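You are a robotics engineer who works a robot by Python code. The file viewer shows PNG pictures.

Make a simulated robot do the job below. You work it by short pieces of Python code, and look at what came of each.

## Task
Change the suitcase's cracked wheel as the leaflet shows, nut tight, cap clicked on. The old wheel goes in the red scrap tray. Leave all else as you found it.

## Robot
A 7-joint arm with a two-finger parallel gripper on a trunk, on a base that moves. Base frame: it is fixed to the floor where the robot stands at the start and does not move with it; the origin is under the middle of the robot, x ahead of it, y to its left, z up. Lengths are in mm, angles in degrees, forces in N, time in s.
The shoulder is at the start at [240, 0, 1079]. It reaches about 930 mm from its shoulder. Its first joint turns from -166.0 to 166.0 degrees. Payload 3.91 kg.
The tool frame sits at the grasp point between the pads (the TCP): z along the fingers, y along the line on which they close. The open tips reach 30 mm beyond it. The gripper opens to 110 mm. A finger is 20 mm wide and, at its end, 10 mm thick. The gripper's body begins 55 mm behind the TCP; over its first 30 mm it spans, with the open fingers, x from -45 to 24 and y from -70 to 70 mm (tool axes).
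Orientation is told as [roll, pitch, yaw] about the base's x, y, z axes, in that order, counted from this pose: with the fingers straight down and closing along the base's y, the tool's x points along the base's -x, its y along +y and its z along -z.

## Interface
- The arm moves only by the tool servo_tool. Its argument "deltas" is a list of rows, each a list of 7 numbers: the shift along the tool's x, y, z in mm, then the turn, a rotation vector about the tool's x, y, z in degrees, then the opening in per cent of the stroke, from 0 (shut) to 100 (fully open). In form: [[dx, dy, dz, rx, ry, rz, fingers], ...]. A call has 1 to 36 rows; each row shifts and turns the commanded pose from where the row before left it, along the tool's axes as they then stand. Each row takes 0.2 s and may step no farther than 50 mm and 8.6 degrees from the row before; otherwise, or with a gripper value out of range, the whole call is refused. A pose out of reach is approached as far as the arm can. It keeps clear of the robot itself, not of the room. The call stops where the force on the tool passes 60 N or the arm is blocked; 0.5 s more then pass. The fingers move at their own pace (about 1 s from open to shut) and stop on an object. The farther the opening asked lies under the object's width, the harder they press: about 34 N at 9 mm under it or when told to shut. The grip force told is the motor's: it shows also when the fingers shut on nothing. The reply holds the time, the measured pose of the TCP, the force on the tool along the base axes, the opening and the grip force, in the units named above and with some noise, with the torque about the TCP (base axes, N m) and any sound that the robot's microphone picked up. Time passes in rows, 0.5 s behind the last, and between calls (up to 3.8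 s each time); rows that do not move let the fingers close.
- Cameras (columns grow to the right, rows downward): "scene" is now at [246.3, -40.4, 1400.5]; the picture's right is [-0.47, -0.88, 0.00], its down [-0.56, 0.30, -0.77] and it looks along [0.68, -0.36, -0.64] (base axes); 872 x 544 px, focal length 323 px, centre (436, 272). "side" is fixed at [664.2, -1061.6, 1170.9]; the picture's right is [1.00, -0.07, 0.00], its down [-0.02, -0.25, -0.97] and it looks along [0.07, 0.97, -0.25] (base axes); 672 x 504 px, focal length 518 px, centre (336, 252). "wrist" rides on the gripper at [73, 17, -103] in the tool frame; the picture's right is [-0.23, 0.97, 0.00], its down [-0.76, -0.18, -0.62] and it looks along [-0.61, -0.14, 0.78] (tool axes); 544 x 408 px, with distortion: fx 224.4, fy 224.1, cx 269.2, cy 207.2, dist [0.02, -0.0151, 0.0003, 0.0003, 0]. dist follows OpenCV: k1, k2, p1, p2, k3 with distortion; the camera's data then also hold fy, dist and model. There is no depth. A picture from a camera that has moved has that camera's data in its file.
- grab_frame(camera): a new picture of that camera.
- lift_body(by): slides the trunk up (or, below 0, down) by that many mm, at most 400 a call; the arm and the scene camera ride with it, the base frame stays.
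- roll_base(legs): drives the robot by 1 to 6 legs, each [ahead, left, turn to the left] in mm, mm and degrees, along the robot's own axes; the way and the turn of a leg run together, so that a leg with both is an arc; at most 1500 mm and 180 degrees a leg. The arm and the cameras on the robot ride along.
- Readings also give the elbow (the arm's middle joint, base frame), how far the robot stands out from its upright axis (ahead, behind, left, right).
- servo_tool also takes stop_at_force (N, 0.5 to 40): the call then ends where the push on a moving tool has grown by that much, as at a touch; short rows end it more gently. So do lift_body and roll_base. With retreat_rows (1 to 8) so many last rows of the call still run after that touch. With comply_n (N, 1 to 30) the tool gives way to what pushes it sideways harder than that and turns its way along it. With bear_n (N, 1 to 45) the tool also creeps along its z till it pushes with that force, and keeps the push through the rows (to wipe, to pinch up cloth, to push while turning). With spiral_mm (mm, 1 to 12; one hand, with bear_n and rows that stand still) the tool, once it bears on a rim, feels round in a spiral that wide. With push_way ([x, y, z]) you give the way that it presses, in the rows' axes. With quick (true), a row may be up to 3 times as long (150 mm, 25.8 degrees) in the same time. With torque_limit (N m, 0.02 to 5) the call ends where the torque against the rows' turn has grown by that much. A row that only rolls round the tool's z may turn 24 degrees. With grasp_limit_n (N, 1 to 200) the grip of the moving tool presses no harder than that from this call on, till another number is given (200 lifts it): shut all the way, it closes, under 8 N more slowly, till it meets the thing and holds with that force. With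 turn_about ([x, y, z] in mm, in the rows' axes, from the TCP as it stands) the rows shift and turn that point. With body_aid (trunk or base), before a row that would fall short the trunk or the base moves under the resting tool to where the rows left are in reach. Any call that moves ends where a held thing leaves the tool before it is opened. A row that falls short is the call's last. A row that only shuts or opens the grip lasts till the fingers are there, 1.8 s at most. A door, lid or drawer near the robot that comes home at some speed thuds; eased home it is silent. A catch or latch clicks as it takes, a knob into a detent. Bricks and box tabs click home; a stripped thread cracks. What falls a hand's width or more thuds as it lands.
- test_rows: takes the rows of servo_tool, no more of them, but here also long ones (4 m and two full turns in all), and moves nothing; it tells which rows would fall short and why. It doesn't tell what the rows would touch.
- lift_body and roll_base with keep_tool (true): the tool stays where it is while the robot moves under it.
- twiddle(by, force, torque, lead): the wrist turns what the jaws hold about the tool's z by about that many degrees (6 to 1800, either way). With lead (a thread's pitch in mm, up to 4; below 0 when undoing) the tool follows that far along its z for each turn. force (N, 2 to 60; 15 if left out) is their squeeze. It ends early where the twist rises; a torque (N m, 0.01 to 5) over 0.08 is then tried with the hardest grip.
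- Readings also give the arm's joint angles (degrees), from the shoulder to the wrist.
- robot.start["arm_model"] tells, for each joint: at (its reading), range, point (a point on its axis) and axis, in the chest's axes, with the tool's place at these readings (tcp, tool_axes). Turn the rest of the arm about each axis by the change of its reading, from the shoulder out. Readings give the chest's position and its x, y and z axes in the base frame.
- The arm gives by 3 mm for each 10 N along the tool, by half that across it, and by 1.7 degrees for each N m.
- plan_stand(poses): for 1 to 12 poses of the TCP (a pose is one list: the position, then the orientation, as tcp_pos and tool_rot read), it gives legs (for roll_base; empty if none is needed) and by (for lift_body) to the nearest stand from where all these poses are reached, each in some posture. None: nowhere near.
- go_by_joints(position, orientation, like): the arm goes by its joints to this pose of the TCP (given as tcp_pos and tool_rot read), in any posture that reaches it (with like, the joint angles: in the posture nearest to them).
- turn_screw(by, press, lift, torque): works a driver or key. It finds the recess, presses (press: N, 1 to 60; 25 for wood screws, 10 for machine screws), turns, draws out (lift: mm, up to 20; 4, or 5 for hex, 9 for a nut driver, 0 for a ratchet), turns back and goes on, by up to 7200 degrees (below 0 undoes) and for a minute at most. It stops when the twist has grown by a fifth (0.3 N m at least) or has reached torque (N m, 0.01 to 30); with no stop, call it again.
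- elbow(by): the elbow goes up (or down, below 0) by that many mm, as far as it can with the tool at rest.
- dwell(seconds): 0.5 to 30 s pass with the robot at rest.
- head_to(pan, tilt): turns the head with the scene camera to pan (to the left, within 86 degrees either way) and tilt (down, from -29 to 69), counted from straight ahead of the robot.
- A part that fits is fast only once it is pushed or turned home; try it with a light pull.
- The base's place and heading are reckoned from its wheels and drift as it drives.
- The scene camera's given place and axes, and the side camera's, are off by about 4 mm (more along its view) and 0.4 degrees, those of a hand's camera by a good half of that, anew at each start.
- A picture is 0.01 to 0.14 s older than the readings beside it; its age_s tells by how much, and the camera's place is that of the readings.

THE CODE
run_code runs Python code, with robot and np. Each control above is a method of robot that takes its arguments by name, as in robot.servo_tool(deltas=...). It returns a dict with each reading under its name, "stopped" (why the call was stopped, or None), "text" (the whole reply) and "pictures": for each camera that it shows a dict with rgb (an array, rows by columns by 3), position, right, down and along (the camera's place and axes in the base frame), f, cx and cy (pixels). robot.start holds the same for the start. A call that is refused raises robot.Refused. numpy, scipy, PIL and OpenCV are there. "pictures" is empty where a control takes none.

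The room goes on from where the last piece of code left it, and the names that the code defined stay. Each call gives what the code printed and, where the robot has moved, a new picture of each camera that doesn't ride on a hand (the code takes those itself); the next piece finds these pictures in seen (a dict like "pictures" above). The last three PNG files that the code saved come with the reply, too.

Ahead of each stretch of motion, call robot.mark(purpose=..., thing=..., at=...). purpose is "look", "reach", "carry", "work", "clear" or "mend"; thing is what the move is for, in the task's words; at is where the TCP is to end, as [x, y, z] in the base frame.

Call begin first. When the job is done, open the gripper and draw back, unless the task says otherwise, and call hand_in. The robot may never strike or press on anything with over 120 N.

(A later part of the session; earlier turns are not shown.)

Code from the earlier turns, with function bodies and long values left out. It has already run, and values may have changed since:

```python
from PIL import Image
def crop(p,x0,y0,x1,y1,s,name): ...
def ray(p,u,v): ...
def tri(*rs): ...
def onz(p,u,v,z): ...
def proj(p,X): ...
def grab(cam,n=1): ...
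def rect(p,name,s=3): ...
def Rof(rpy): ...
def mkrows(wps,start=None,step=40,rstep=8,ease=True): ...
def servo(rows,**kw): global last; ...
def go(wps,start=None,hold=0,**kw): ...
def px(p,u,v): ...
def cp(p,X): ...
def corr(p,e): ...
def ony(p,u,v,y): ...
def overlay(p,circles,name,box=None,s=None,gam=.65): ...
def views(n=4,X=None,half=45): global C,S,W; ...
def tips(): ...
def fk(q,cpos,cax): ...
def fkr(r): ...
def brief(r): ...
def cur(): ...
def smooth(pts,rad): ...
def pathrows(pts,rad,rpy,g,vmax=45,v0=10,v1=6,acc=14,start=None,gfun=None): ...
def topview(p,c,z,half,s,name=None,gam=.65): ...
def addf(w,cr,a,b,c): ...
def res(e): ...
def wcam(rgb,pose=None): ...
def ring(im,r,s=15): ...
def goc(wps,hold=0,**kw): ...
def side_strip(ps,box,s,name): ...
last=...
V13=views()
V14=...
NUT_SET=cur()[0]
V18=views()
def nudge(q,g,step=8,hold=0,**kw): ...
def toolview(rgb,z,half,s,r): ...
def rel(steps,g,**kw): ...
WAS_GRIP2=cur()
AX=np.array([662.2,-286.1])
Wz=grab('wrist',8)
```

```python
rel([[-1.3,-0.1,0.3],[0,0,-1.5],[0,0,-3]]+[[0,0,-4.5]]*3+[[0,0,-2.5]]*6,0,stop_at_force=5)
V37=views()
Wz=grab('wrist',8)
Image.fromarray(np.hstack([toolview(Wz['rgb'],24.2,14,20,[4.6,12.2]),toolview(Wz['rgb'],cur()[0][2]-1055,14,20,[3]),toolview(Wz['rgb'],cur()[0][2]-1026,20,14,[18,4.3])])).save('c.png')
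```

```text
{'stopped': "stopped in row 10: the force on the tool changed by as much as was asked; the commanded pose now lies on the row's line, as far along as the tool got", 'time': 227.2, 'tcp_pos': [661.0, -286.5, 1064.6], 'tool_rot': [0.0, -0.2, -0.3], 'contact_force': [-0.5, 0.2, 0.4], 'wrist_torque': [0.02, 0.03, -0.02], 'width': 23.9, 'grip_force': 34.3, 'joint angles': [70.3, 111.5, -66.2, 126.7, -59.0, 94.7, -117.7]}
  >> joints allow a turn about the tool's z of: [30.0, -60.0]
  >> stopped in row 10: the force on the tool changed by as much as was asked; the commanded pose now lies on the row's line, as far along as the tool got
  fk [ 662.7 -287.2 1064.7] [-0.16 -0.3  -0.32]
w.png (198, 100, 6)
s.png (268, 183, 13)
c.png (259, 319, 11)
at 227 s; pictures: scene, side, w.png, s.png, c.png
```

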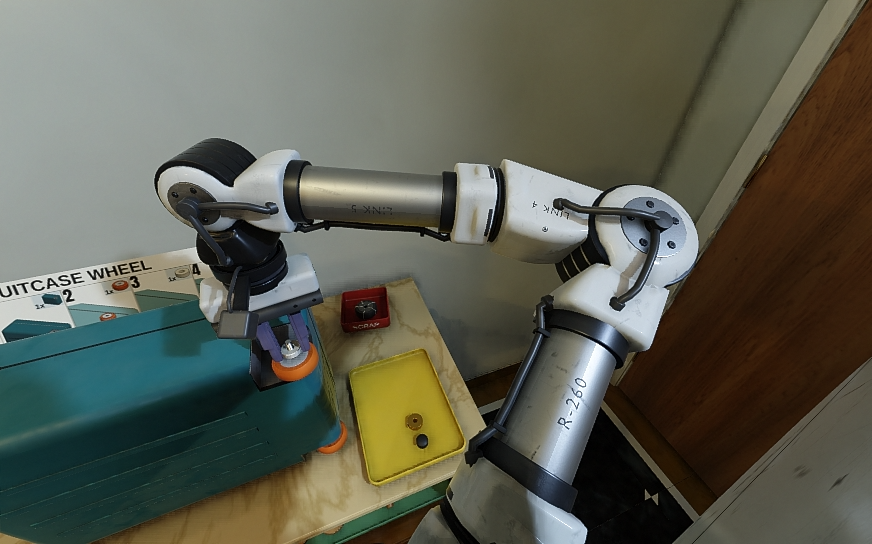

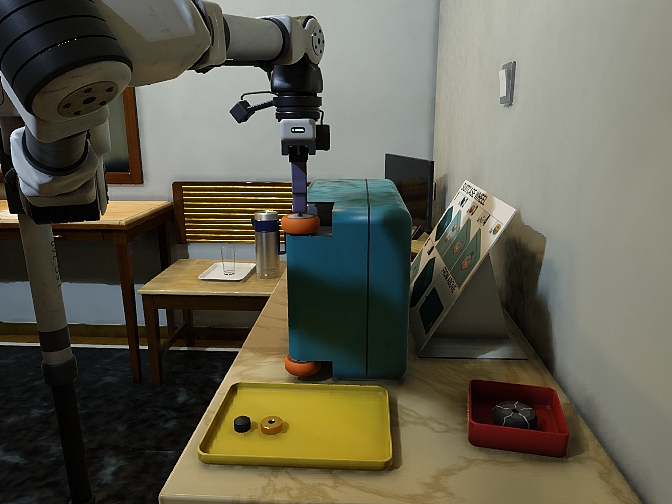

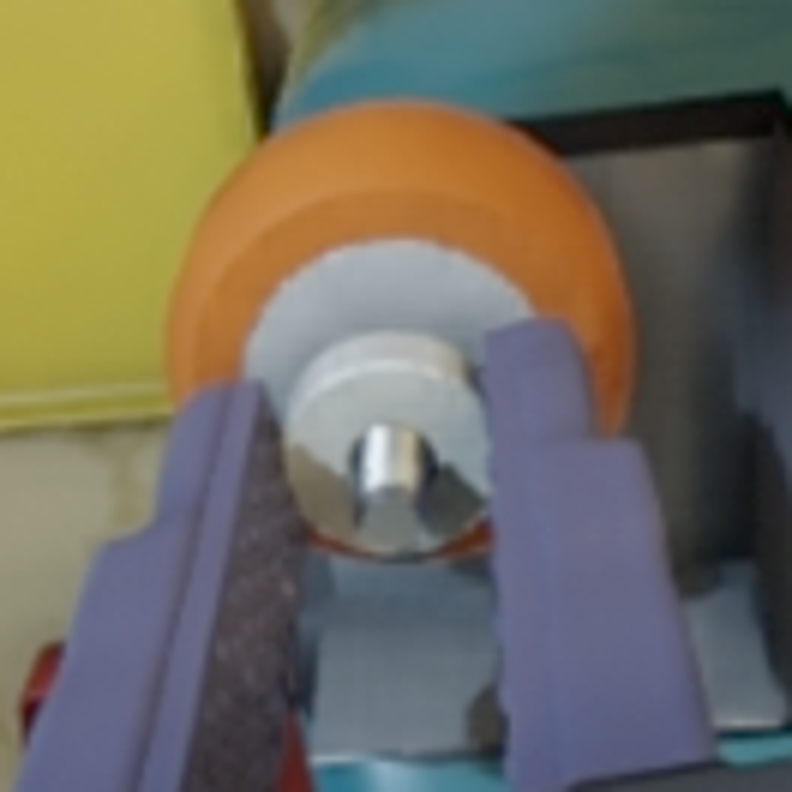

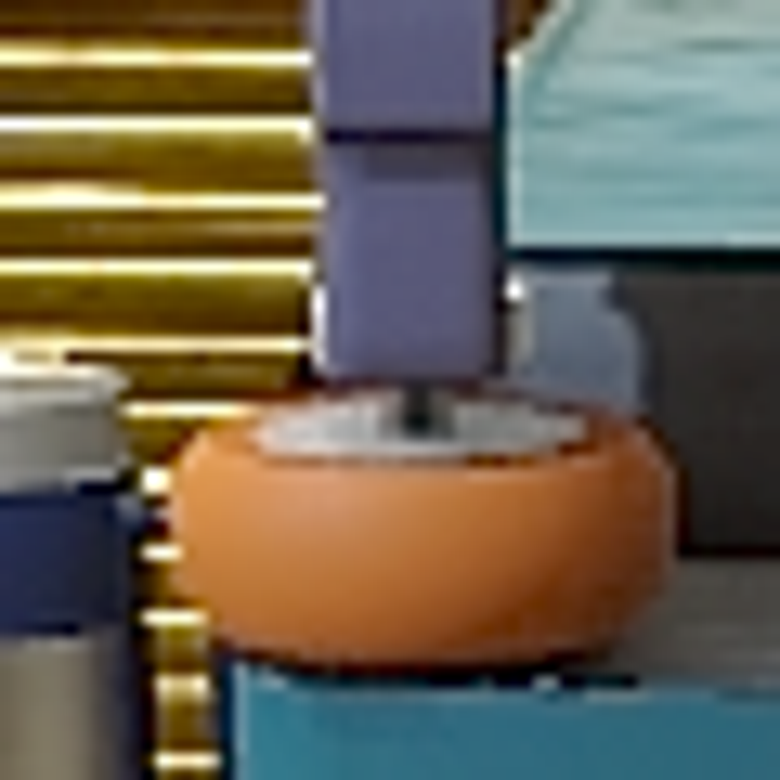

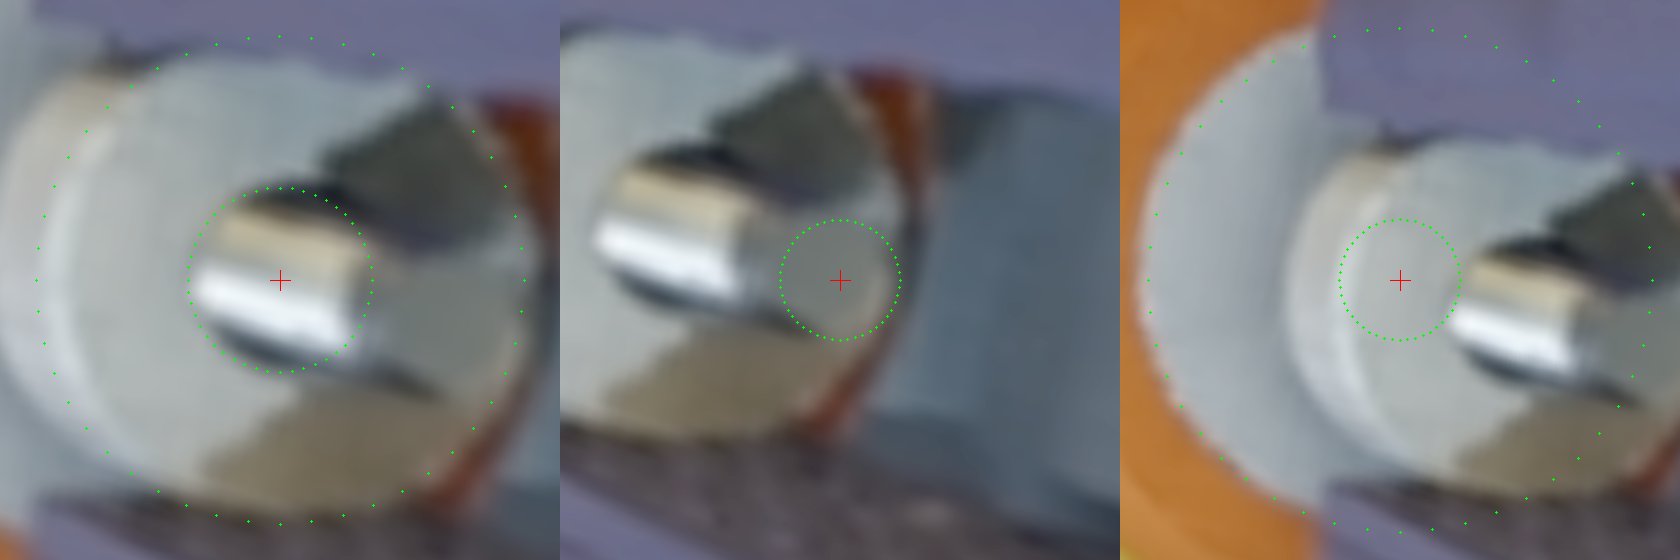

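```python
rel([[-1.0,0,0.2],[0,0,-1.5]]+[[0,0,-2]]*5,0,stop_at_force=4)
if cur()[0][2]>1060:
    robot.mark(purpose='work',thing='washer',at=[*AX,1058])
    servo([[0,0,0,0,0,0,0]]*10,bear_n=6,spiral_mm=1.5)
V38=views()
```

```text
{'stopped': "stopped in row 7: the force on the tool changed by as much as was asked; the commanded pose now lies on the row's line, as far along as the tool got", 'time': 229.3, 'tcp_pos': [660.6, -286.9, 1056.0], 'tool_rot': [0.0, -0.2, -0.3], 'contact_force': [0.6, 0.2, -0.3], 'wrist_torque': [0.01, 0.0, 0.04], 'width': 23.9, 'grip_force': 34.2, 'joint angles': [70.4, 110.8, -66.9, 127.6, -59.8, 94.1, -117.3]}
  >> joints allow a turn about the tool's z of: [30.0, -60.0]
  >> stopped in row 7: the force on the tool changed by as much as was asked; the commanded pose now lies on the row's line, as far along as the tool got
  fk [ 661.4 -287.  1056.9] [ 0.01 -0.28 -0.36]
w.png (197, 102, 6)
s.png (268, 188, 13)
c.png (262, 324, 12)
at 229 s; pictures: scene, side, w.png, s.png, c.png
```

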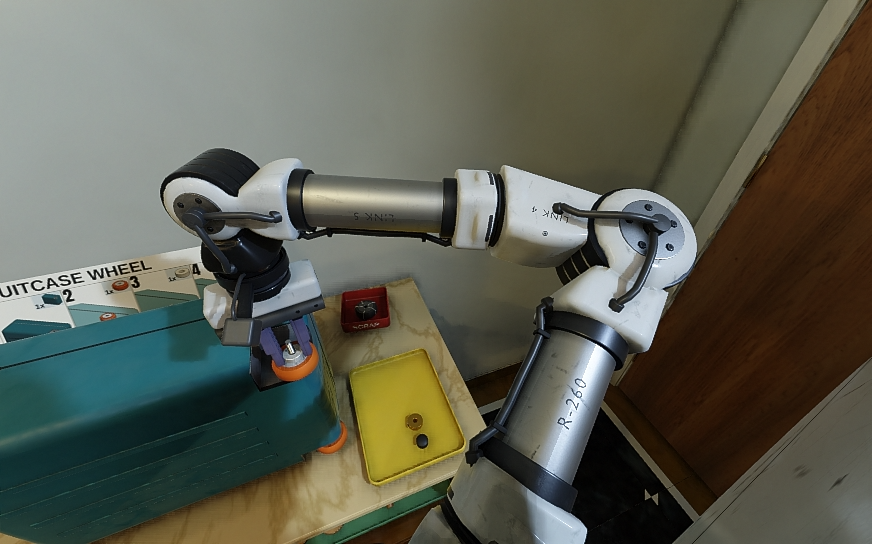

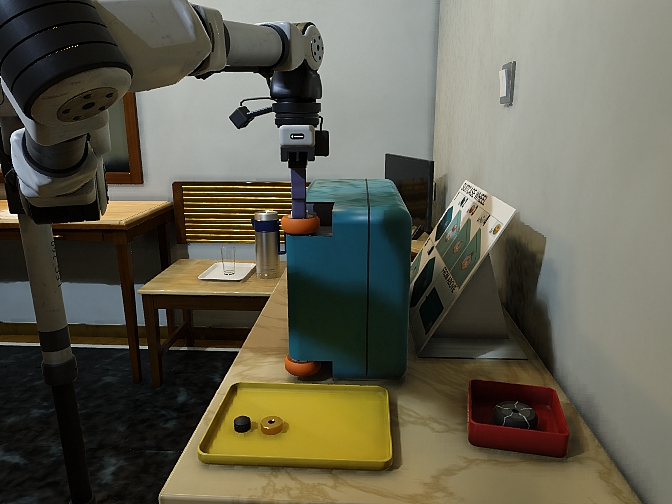

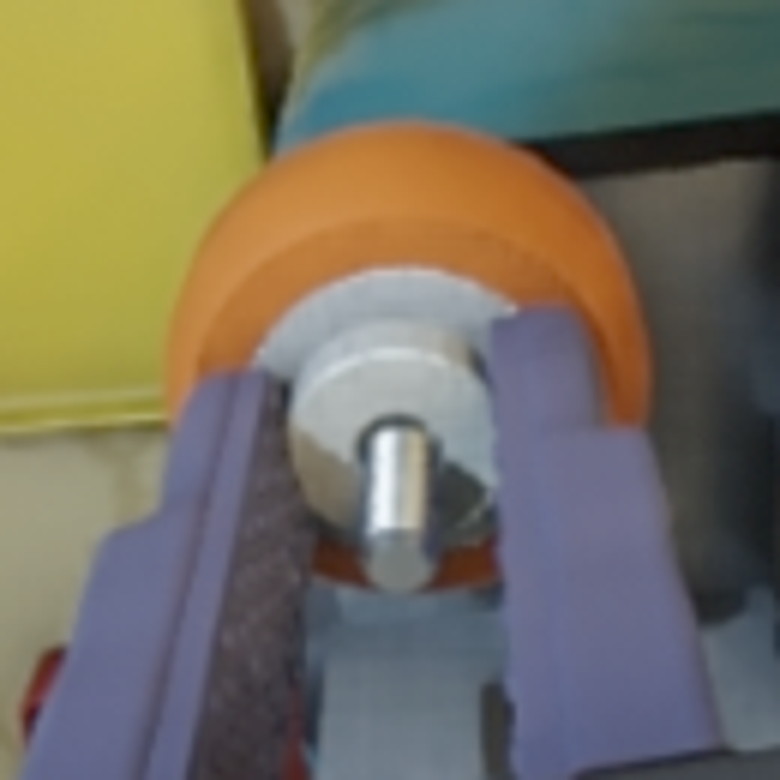

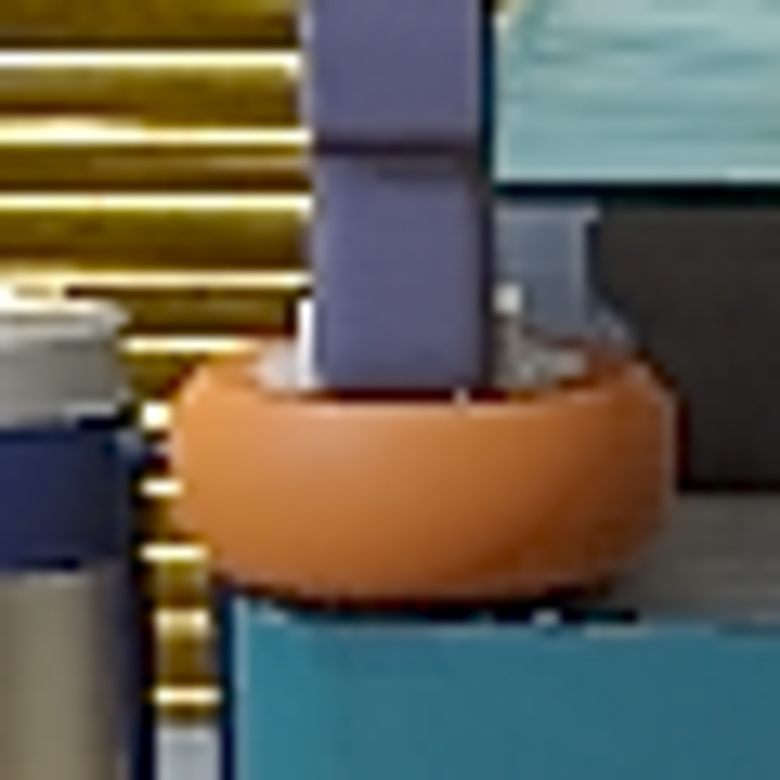

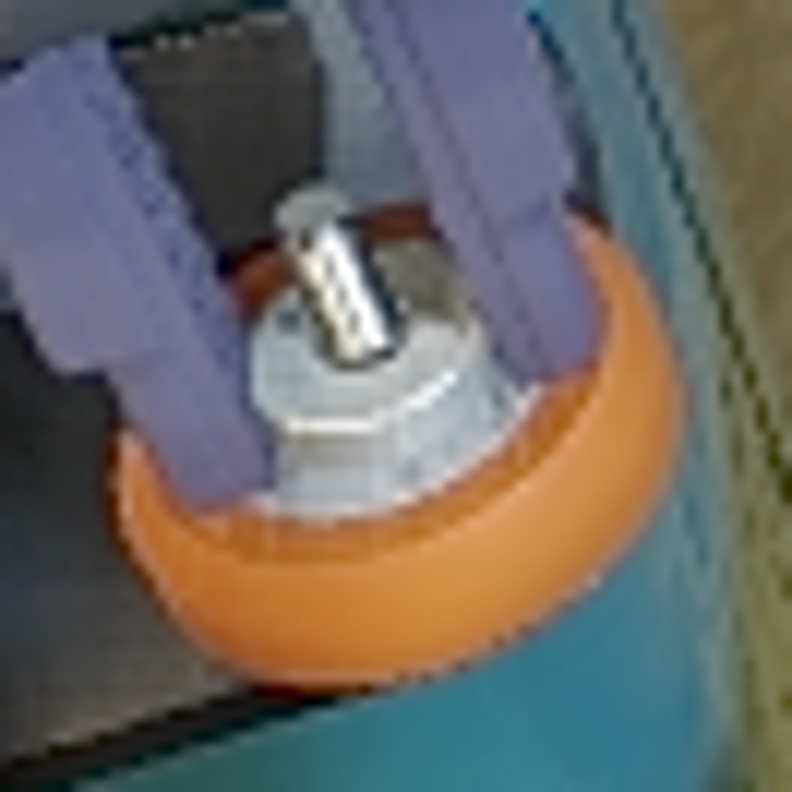

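```python
robot.mark(purpose='clear',thing='washer',at=[*AX,1095])
servo([[0,0,-0.5,0,0,0,42/1.1]])
p0,r0=cur()
robot.mark(purpose='reach',thing='nut',at=list(NUT_SET))
rows=pathrows([[*p0[:2],1116],[NUT_SET[0]+10,NUT_SET[1],1116],[*NUT_SET[:2],900],[*NUT_SET[:2],809]],[(25,40),(90,110),50],[0,0,0],42,v1=4,v0=6)
t=robot.test_rows(deltas=rows)['text'];print(len(rows),t)
if t.startswith('every') and last['width']>30:
    servo(rows); V39=views(); print(cur())
    Image.fromarray(np.hstack([ring(topview(wcam(W['rgb']),NUT_SET,773.7,20,15),[14.4,4.6]),toolview(V14[0]['rgb'],20.6,20,15,[14.4,4.6])])).save('c.png')
    side_strip([V14[1],S],(274,175,330,245),10,'s.png')
```

```text
{'stopped': None, 'time': 230.1, 'tcp_pos': [660.6, -286.9, 1056.0], 'tool_rot': [0.0, -0.2, -0.3], 'contact_force': [-0.2, 0.5, 0.1], 'wrist_torque': [0.03, 0.01, -0.03], 'width': 41.7, 'grip_force': 0.0, 'joint angles': [70.4, 110.8, -66.9, 127.6, -59.8, 94.1, -117.3]}
  >> joints allow a turn about the tool's z of: [30.0, -60.0]
  fk [ 661.5 -287.1 1056.9] [ 0.01 -0.27 -0.36]
14 every row is in reach
{'stopped': None, 'time': 233.3, 'tcp_pos': [618.0, -434.1, 807.9], 'tool_rot': [0.1, 0.1, 0.2], 'contact_force': [-0.3, 0.1, -0.1], 'wrist_torque': [0.0, 0.0, 0.03], 'width': 41.7, 'grip_force': 0.2, 'joint angles': [94.2, 90.3, -102.0, 136.3, -98.4, 81.4, -137.8]}
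  >> joints allow a turn about the tool's z of: [320.0, -30.0]
  fk [ 619.4 -434.8  808.8] [ 0.17 -0.    0.19]
w.png (197, 101, 6)
s.png (237, 386, 11)
c.png (389, 396, 16)
(array([ 618.84, -434.52,  808.44]), array([0.135, 0.05 , 0.195]))
at 233 s; pictures: scene, side, w.png, c.png, s.png
```

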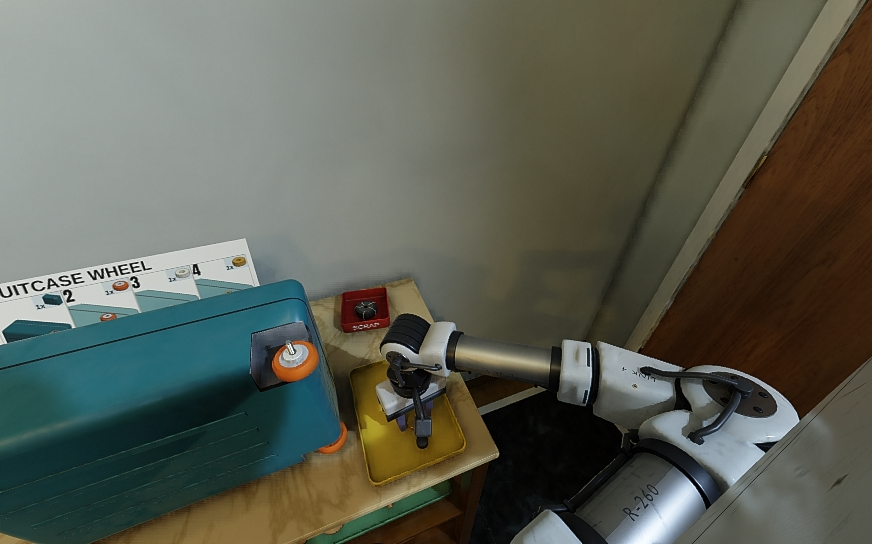

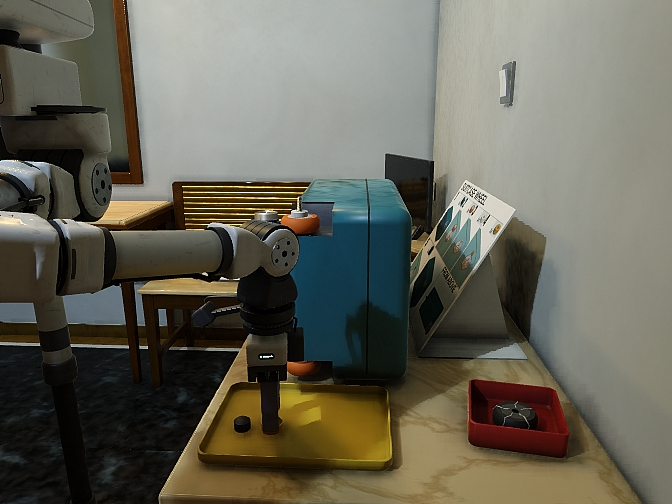

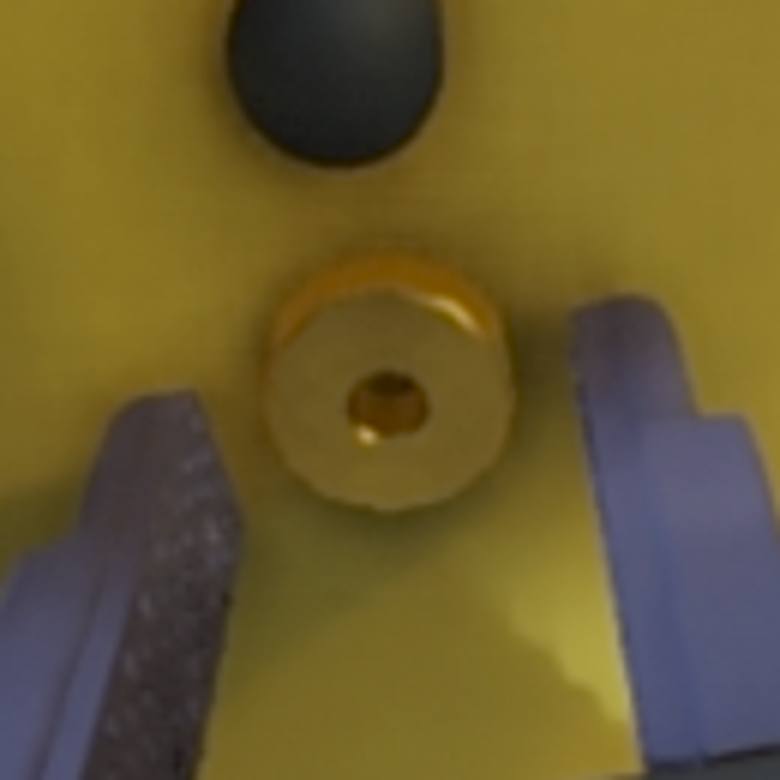

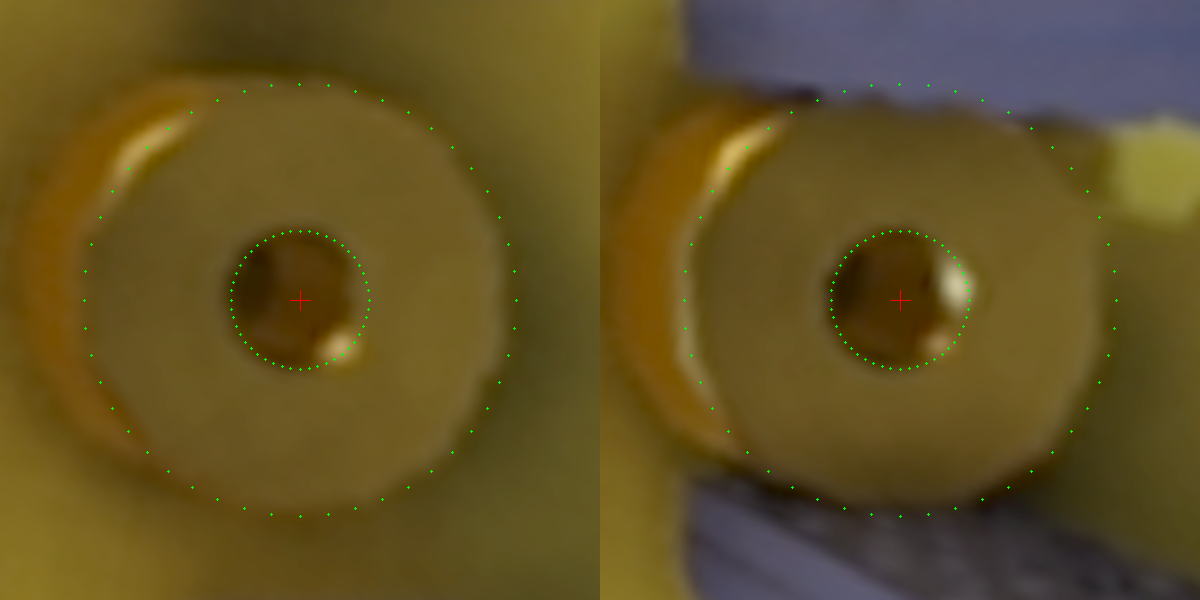

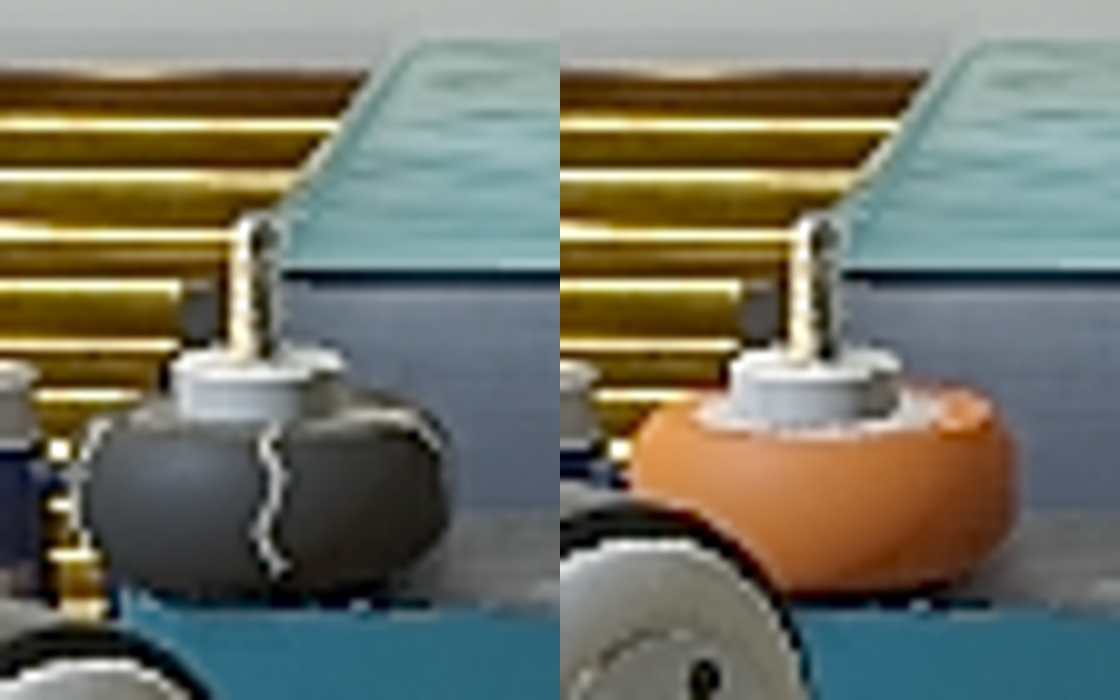

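```python
nudge([618.7,-435.8,794.6],37,6)
servo([[0,0,0,0,0,0,0]]*2)
NUT_GRIP2=cur();W40=grab('wrist',3)
AX=np.array([662.0,-286.3])
if 27<last['width']<30:
    robot.mark(purpose='carry',thing='nut',at=[*AX,1070])
    last=robot.lift_body(by=70);brief(last)
    p0,r0=cur()
    rows=pathrows([[*p0[:2],930],[640,-420,1120],[*AX,1120],[*AX,1092]],[40,(90,70),(45,20)],[0,0,38],0,v1=3,acc=12)
    rows+=[[0,0,1.5,0,0,0,0]]
    t=robot.test_rows(deltas=rows)['text'];print(len(rows),t)
    if t.startswith('every'):
        servo(rows); V41=views(); print(cur())
        zt=NUT_GRIP2[0][2]-773.7
        Image.fromarray(np.hstack([toolview(W['rgb'],zt,20,15,[14.4,4.6]),toolview(W['rgb'],cur()[0][2]-1026,20,15,[4.3,18]),toolview(W['rgb'],cur()[0][2]-1033.3,20,15,[4.6,12.2])])).save('w2.png')
        side_strip([V13[1],S],(274,175,330,245),10,'s2.png')
        P,r=cur();R=Rof(r)
        overlay(C,[(*(P+R@[0,0,zt])[:3],14.4),(*(P+R@[0,0,zt])[:3],4.5),(*AX,1033.3,12.2),(*AX,1026,18)],'c2.png')
```

```text
{'stopped': None, 'time': 234.3, 'tcp_pos': [619.5, -436.2, 794.5], 'tool_rot': [0.1, 0.0, 0.2], 'contact_force': [-0.6, 0.4, -0.6], 'wrist_torque': [0.0, 0.01, -0.01], 'width': 36.6, 'grip_force': 0.1, 'joint angles': [94.0, 89.5, -104.2, 135.5, -100.5, 80.4, -138.0]}
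  >> joints allow a turn about the tool's z of: [320.0, -30.0]
  fk [ 620.2 -436.9  794.7] [0.09 0.01 0.14]
{'stopped': None, 'time': 235.3, 'tcp_pos': [619.5, -436.1, 794.7], 'tool_rot': [0.1, 0.0, 0.2], 'contact_force': [0.0, 0.1, 0.3], 'wrist_torque': [-0.02, 0.0, 0.0], 'width': 27.7, 'grip_force': 34.0, 'joint angles': [94.0, 89.5, -104.2, 135.6, -100.5, 80.4, -138.0]}
  >> mean force: [0.11, 0.34, 0.51]
  >> joints allow a turn about the tool's z of: [320.0, -30.0]
  fk [ 619.8 -436.3  794.8] [0.12 0.01 0.24]
{'stopped': None, 'time': 236.7, 'tcp_pos': [618.5, -436.0, 864.1], 'tool_rot': [0.1, 0.0, 0.2], 'contact_force': [0.2, -0.5, -1.0], 'wrist_torque': [-0.02, 0.0, 0.02], 'width': 27.7, 'grip_force': 33.9, 'joint angles': [94.1, 89.2, -103.9, 135.6, -100.5, 80.8, -138.1]}
  fk [ 620.6 -436.6  864.8] [ 0.12 -0.01  0.24]
14 every row is in reach
{'stopped': None, 'time': 239.7, 'tcp_pos': [661.6, -286.0, 1090.4], 'tool_rot': [-0.1, 0.1, 37.9], 'contact_force': [-0.1, -0.6, -0.4], 'wrist_torque': [0.0, 0.02, -0.01], 'width': 27.7, 'grip_force': 34.0, 'joint angles': [68.4, 105.1, -70.2, 130.2, -65.7, 94.9, -152.7]}
  >> joints allow a turn about the tool's z of: [70.0, -20.0]
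  fk [ 663.  -286.2 1091.1] [-0.1   0.2  37.87]
w.png (198, 101, 6)
s.png (267, 165, 12)
c.png (269, 339, 12)
(array([ 662.44, -286.12, 1090.82]), array([-0.1  ,  0.15 , 37.885]))
c2.png (276, 345, 15)
at 240 s; pictures: scene, side, w2.png, s2.png, c2.png
```

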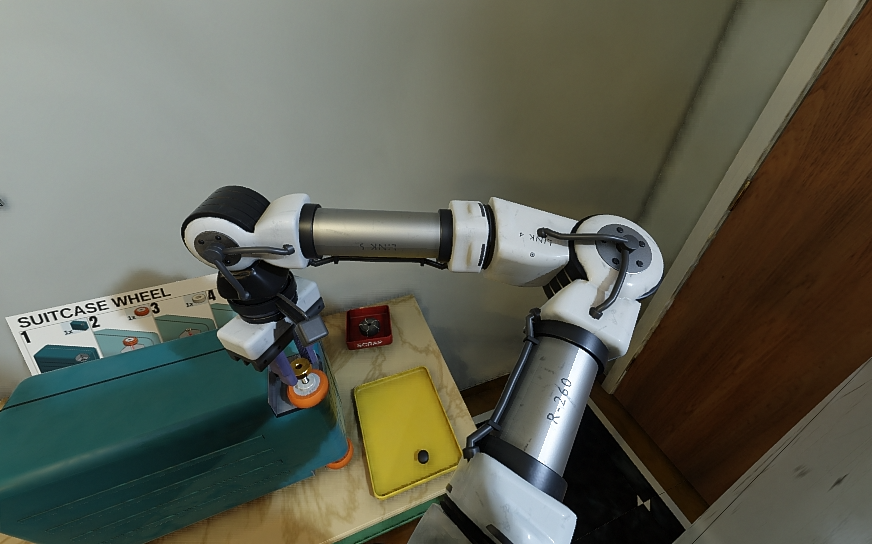

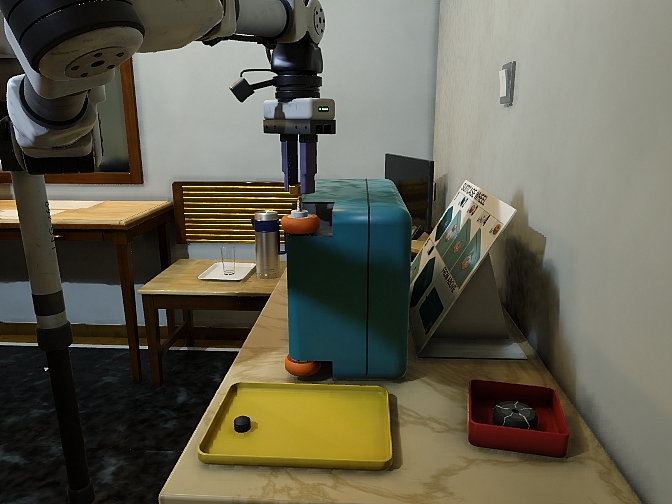

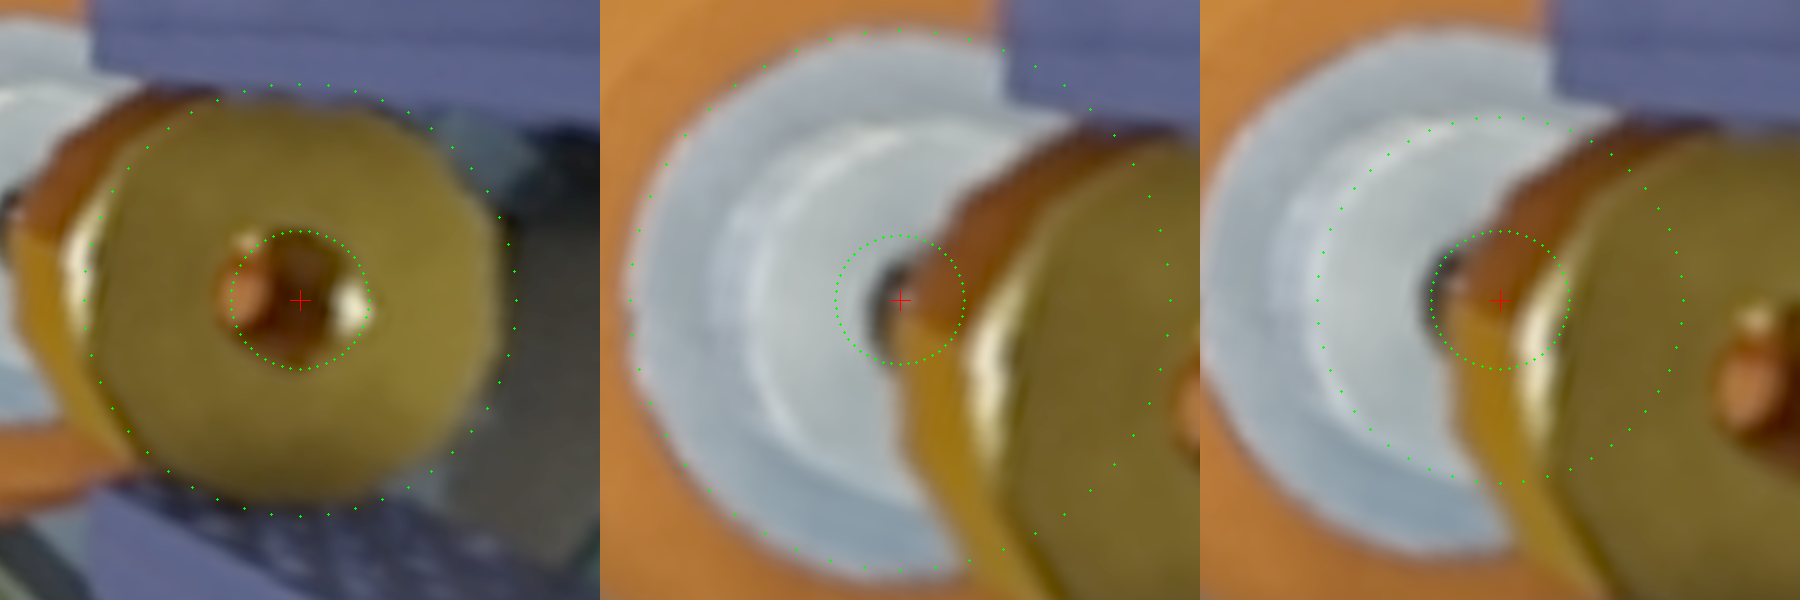

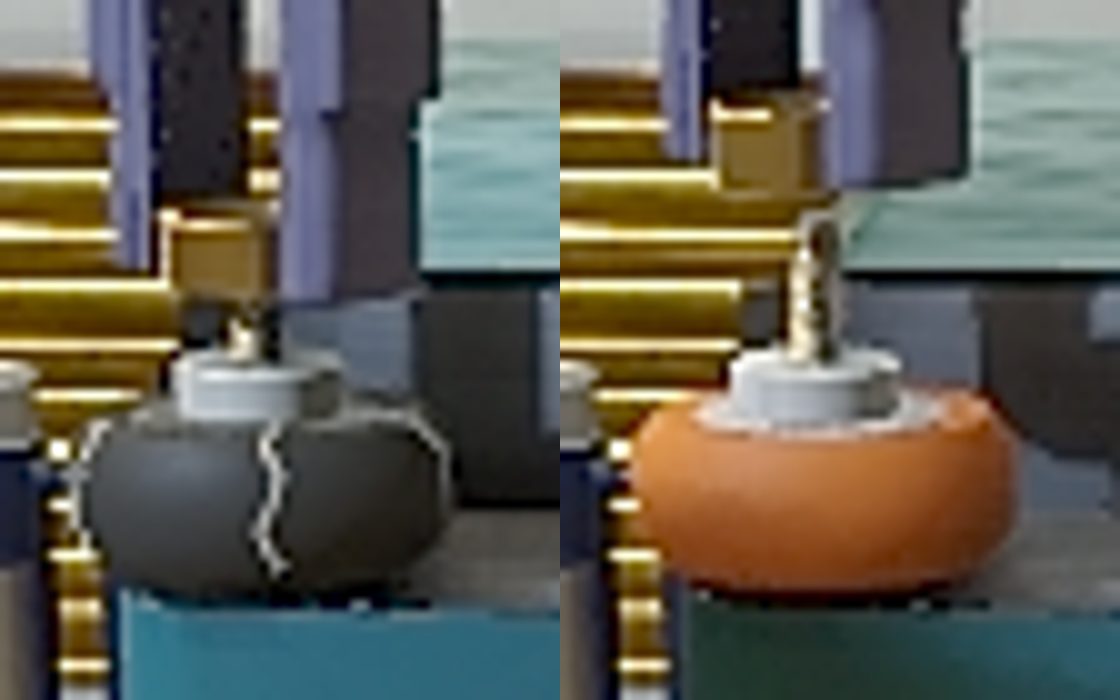

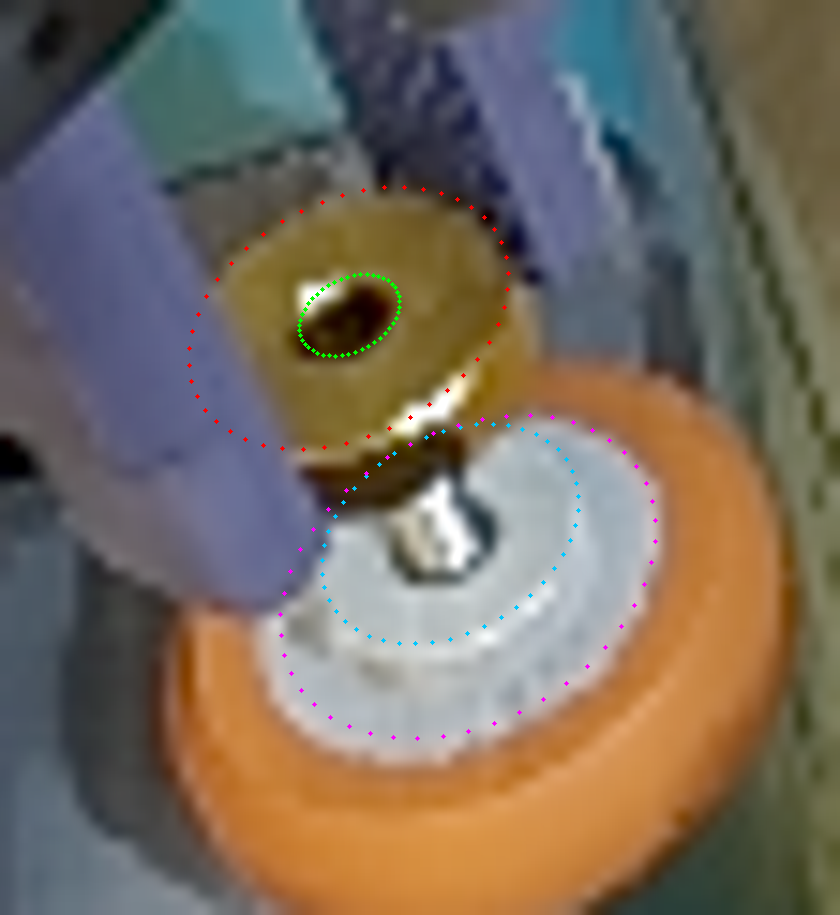

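```python
rel([[0.7,-0.1,-1.5],[0,0,-2],[0,0,-3]]+[[0,0,-4]]*2+[[0,0,-2]]*6,0,stop_at_force=4)
V42=views()
Wz=grab('wrist',8)
Image.fromarray(np.hstack([toolview(Wz['rgb'],zt,16,18,[4.6,14.4]),toolview(Wz['rgb'],cur()[0][2]-1055,16,18,[3]),toolview(Wz['rgb'],cur()[0][2]-1026,24,12,[18,4.3])])).save('c.png')
```

```text
{'stopped': "stopped in row 10: the force on the tool changed by as much as was asked; the commanded pose now lies on the row's line, as far along as the tool got", 'time': 242.3, 'tcp_pos': [662.4, -285.1, 1069.9], 'tool_rot': [-0.2, 0.0, 37.9], 'contact_force': [-0.1, -0.1, 0.7], 'wrist_torque': [0.07, 0.0, 0.01], 'width': 27.7, 'grip_force': 33.9, 'joint angles': [68.3, 103.7, -72.9, 131.6, -68.5, 93.4, -152.2]}
  >> joints allow a turn about the tool's z of: [90.0, -20.0]
  >> stopped in row 10: the force on the tool changed by as much as was asked; the commanded pose now lies on the row's line, as far along as the tool got
  fk [ 663.5 -286.  1070.4] [-0.13  0.13 37.89]
w.png (199, 101, 6)
s.png (269, 179, 13)
c.png (273, 348, 12)
at 242 s; pictures: scene, side, w.png, s.png, c.png
```

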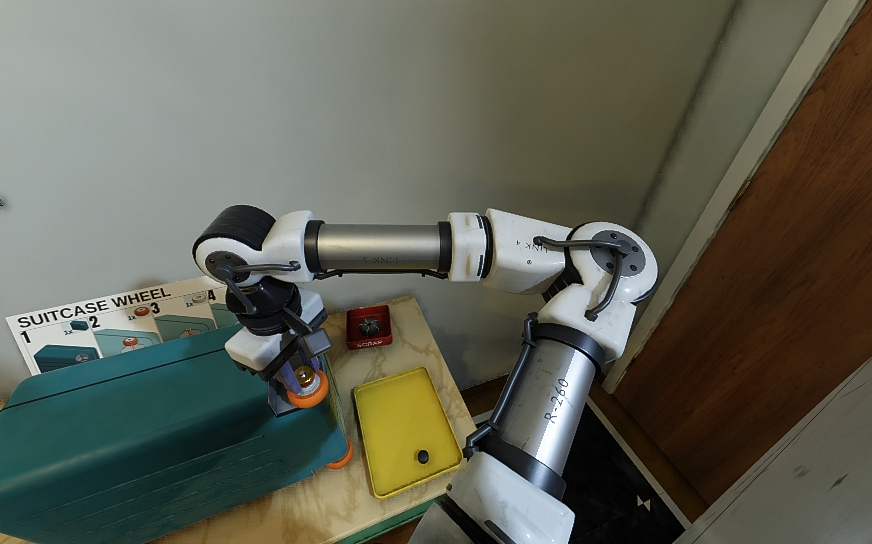

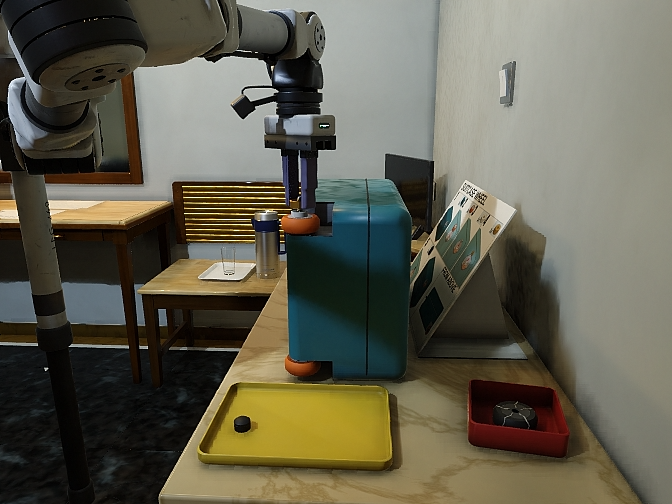

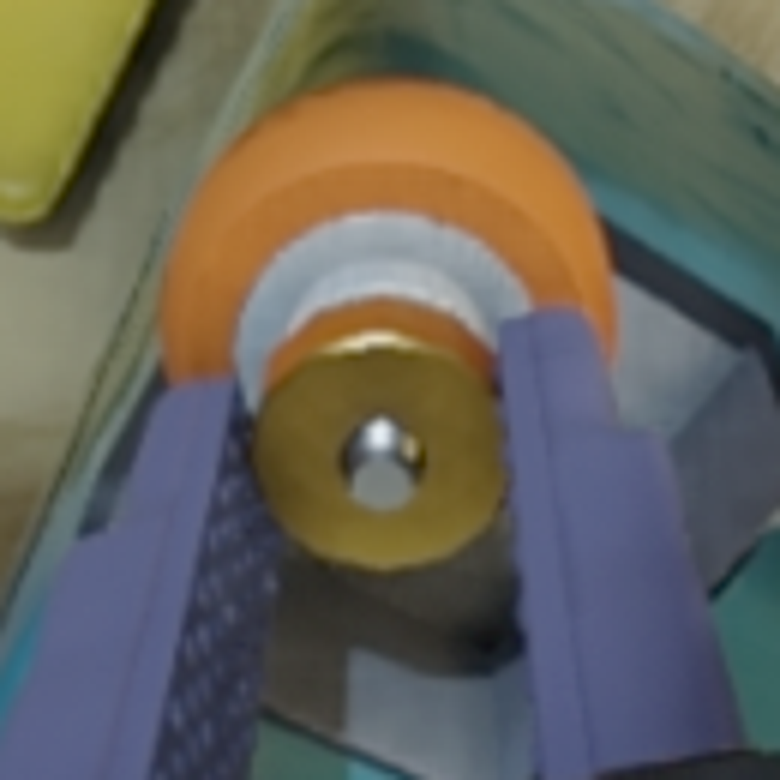

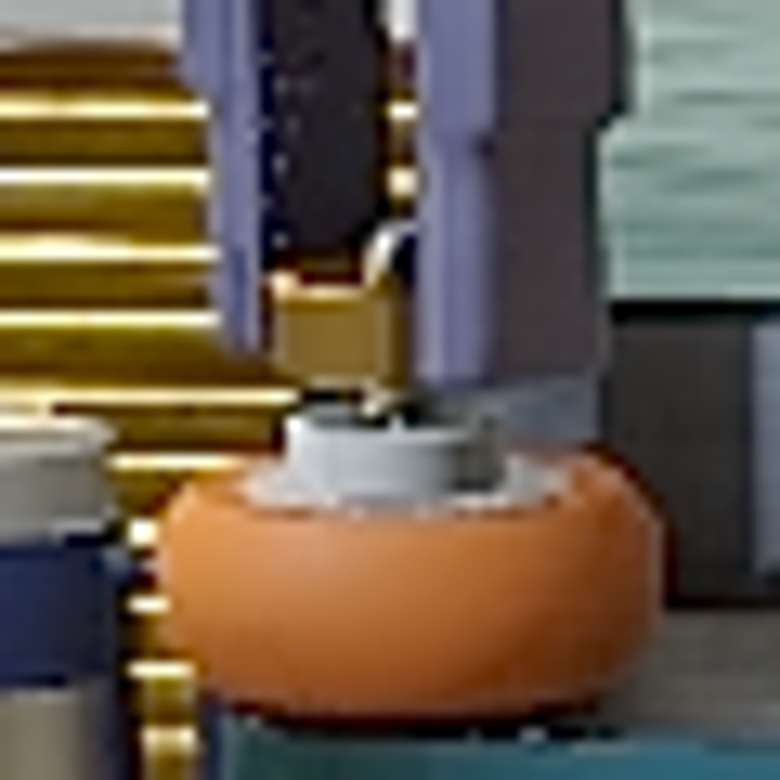

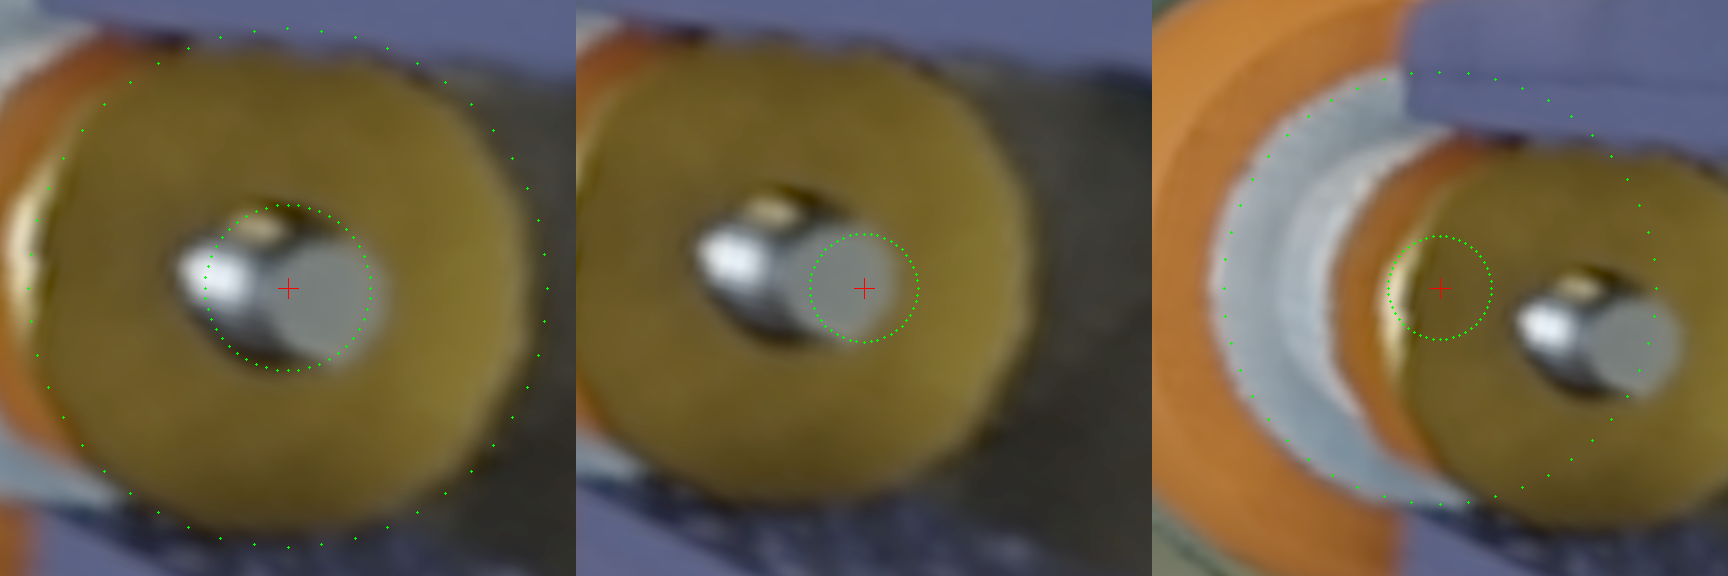

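```python
robot.mark(purpose='work',thing='nut',at=[*AX,1065])
servo([[0,0,0,0,0,0,0]]+[[0,0,0,0,0,7.5,0]]*8,bear_n=4,turn_about=[1.1,0.2,0],torque_limit=0.3)
V43=views()
Wz=grab('wrist',8)
Image.fromarray(np.hstack([toolview(Wz['rgb'],zt,16,18,[4.6,14.4]),toolview(Wz['rgb'],cur()[0][2]-1055,16,18,[3]),toolview(Wz['rgb'],cur()[0][2]-1026,24,12,[18,4.3])])).save('c.png')
```

```text
{'stopped': None, 'time': 244.5, 'tcp_pos': [662.2, -286.7, 1069.7], 'tool_rot': [-0.1, 0.0, -21.8], 'contact_force': [1.5, 2.7, 5.6], 'wrist_torque': [-0.03, 0.04, 0.04], 'width': 27.7, 'grip_force': 33.6, 'joint angles': [70.9, 112.3, -76.3, 131.5, -64.4, 85.2, -96.3]}
  >> joints allow a turn about the tool's z of: [30.0, -80.0]
  fk [ 663.6 -286.8 1070. ] [ -0.22   0.07 -21.82]
w.png (198, 103, 6)
s.png (269, 179, 13)
c.png (274, 348, 12)
at 245 s; pictures: scene, side, w.png, s.png, c.png
```

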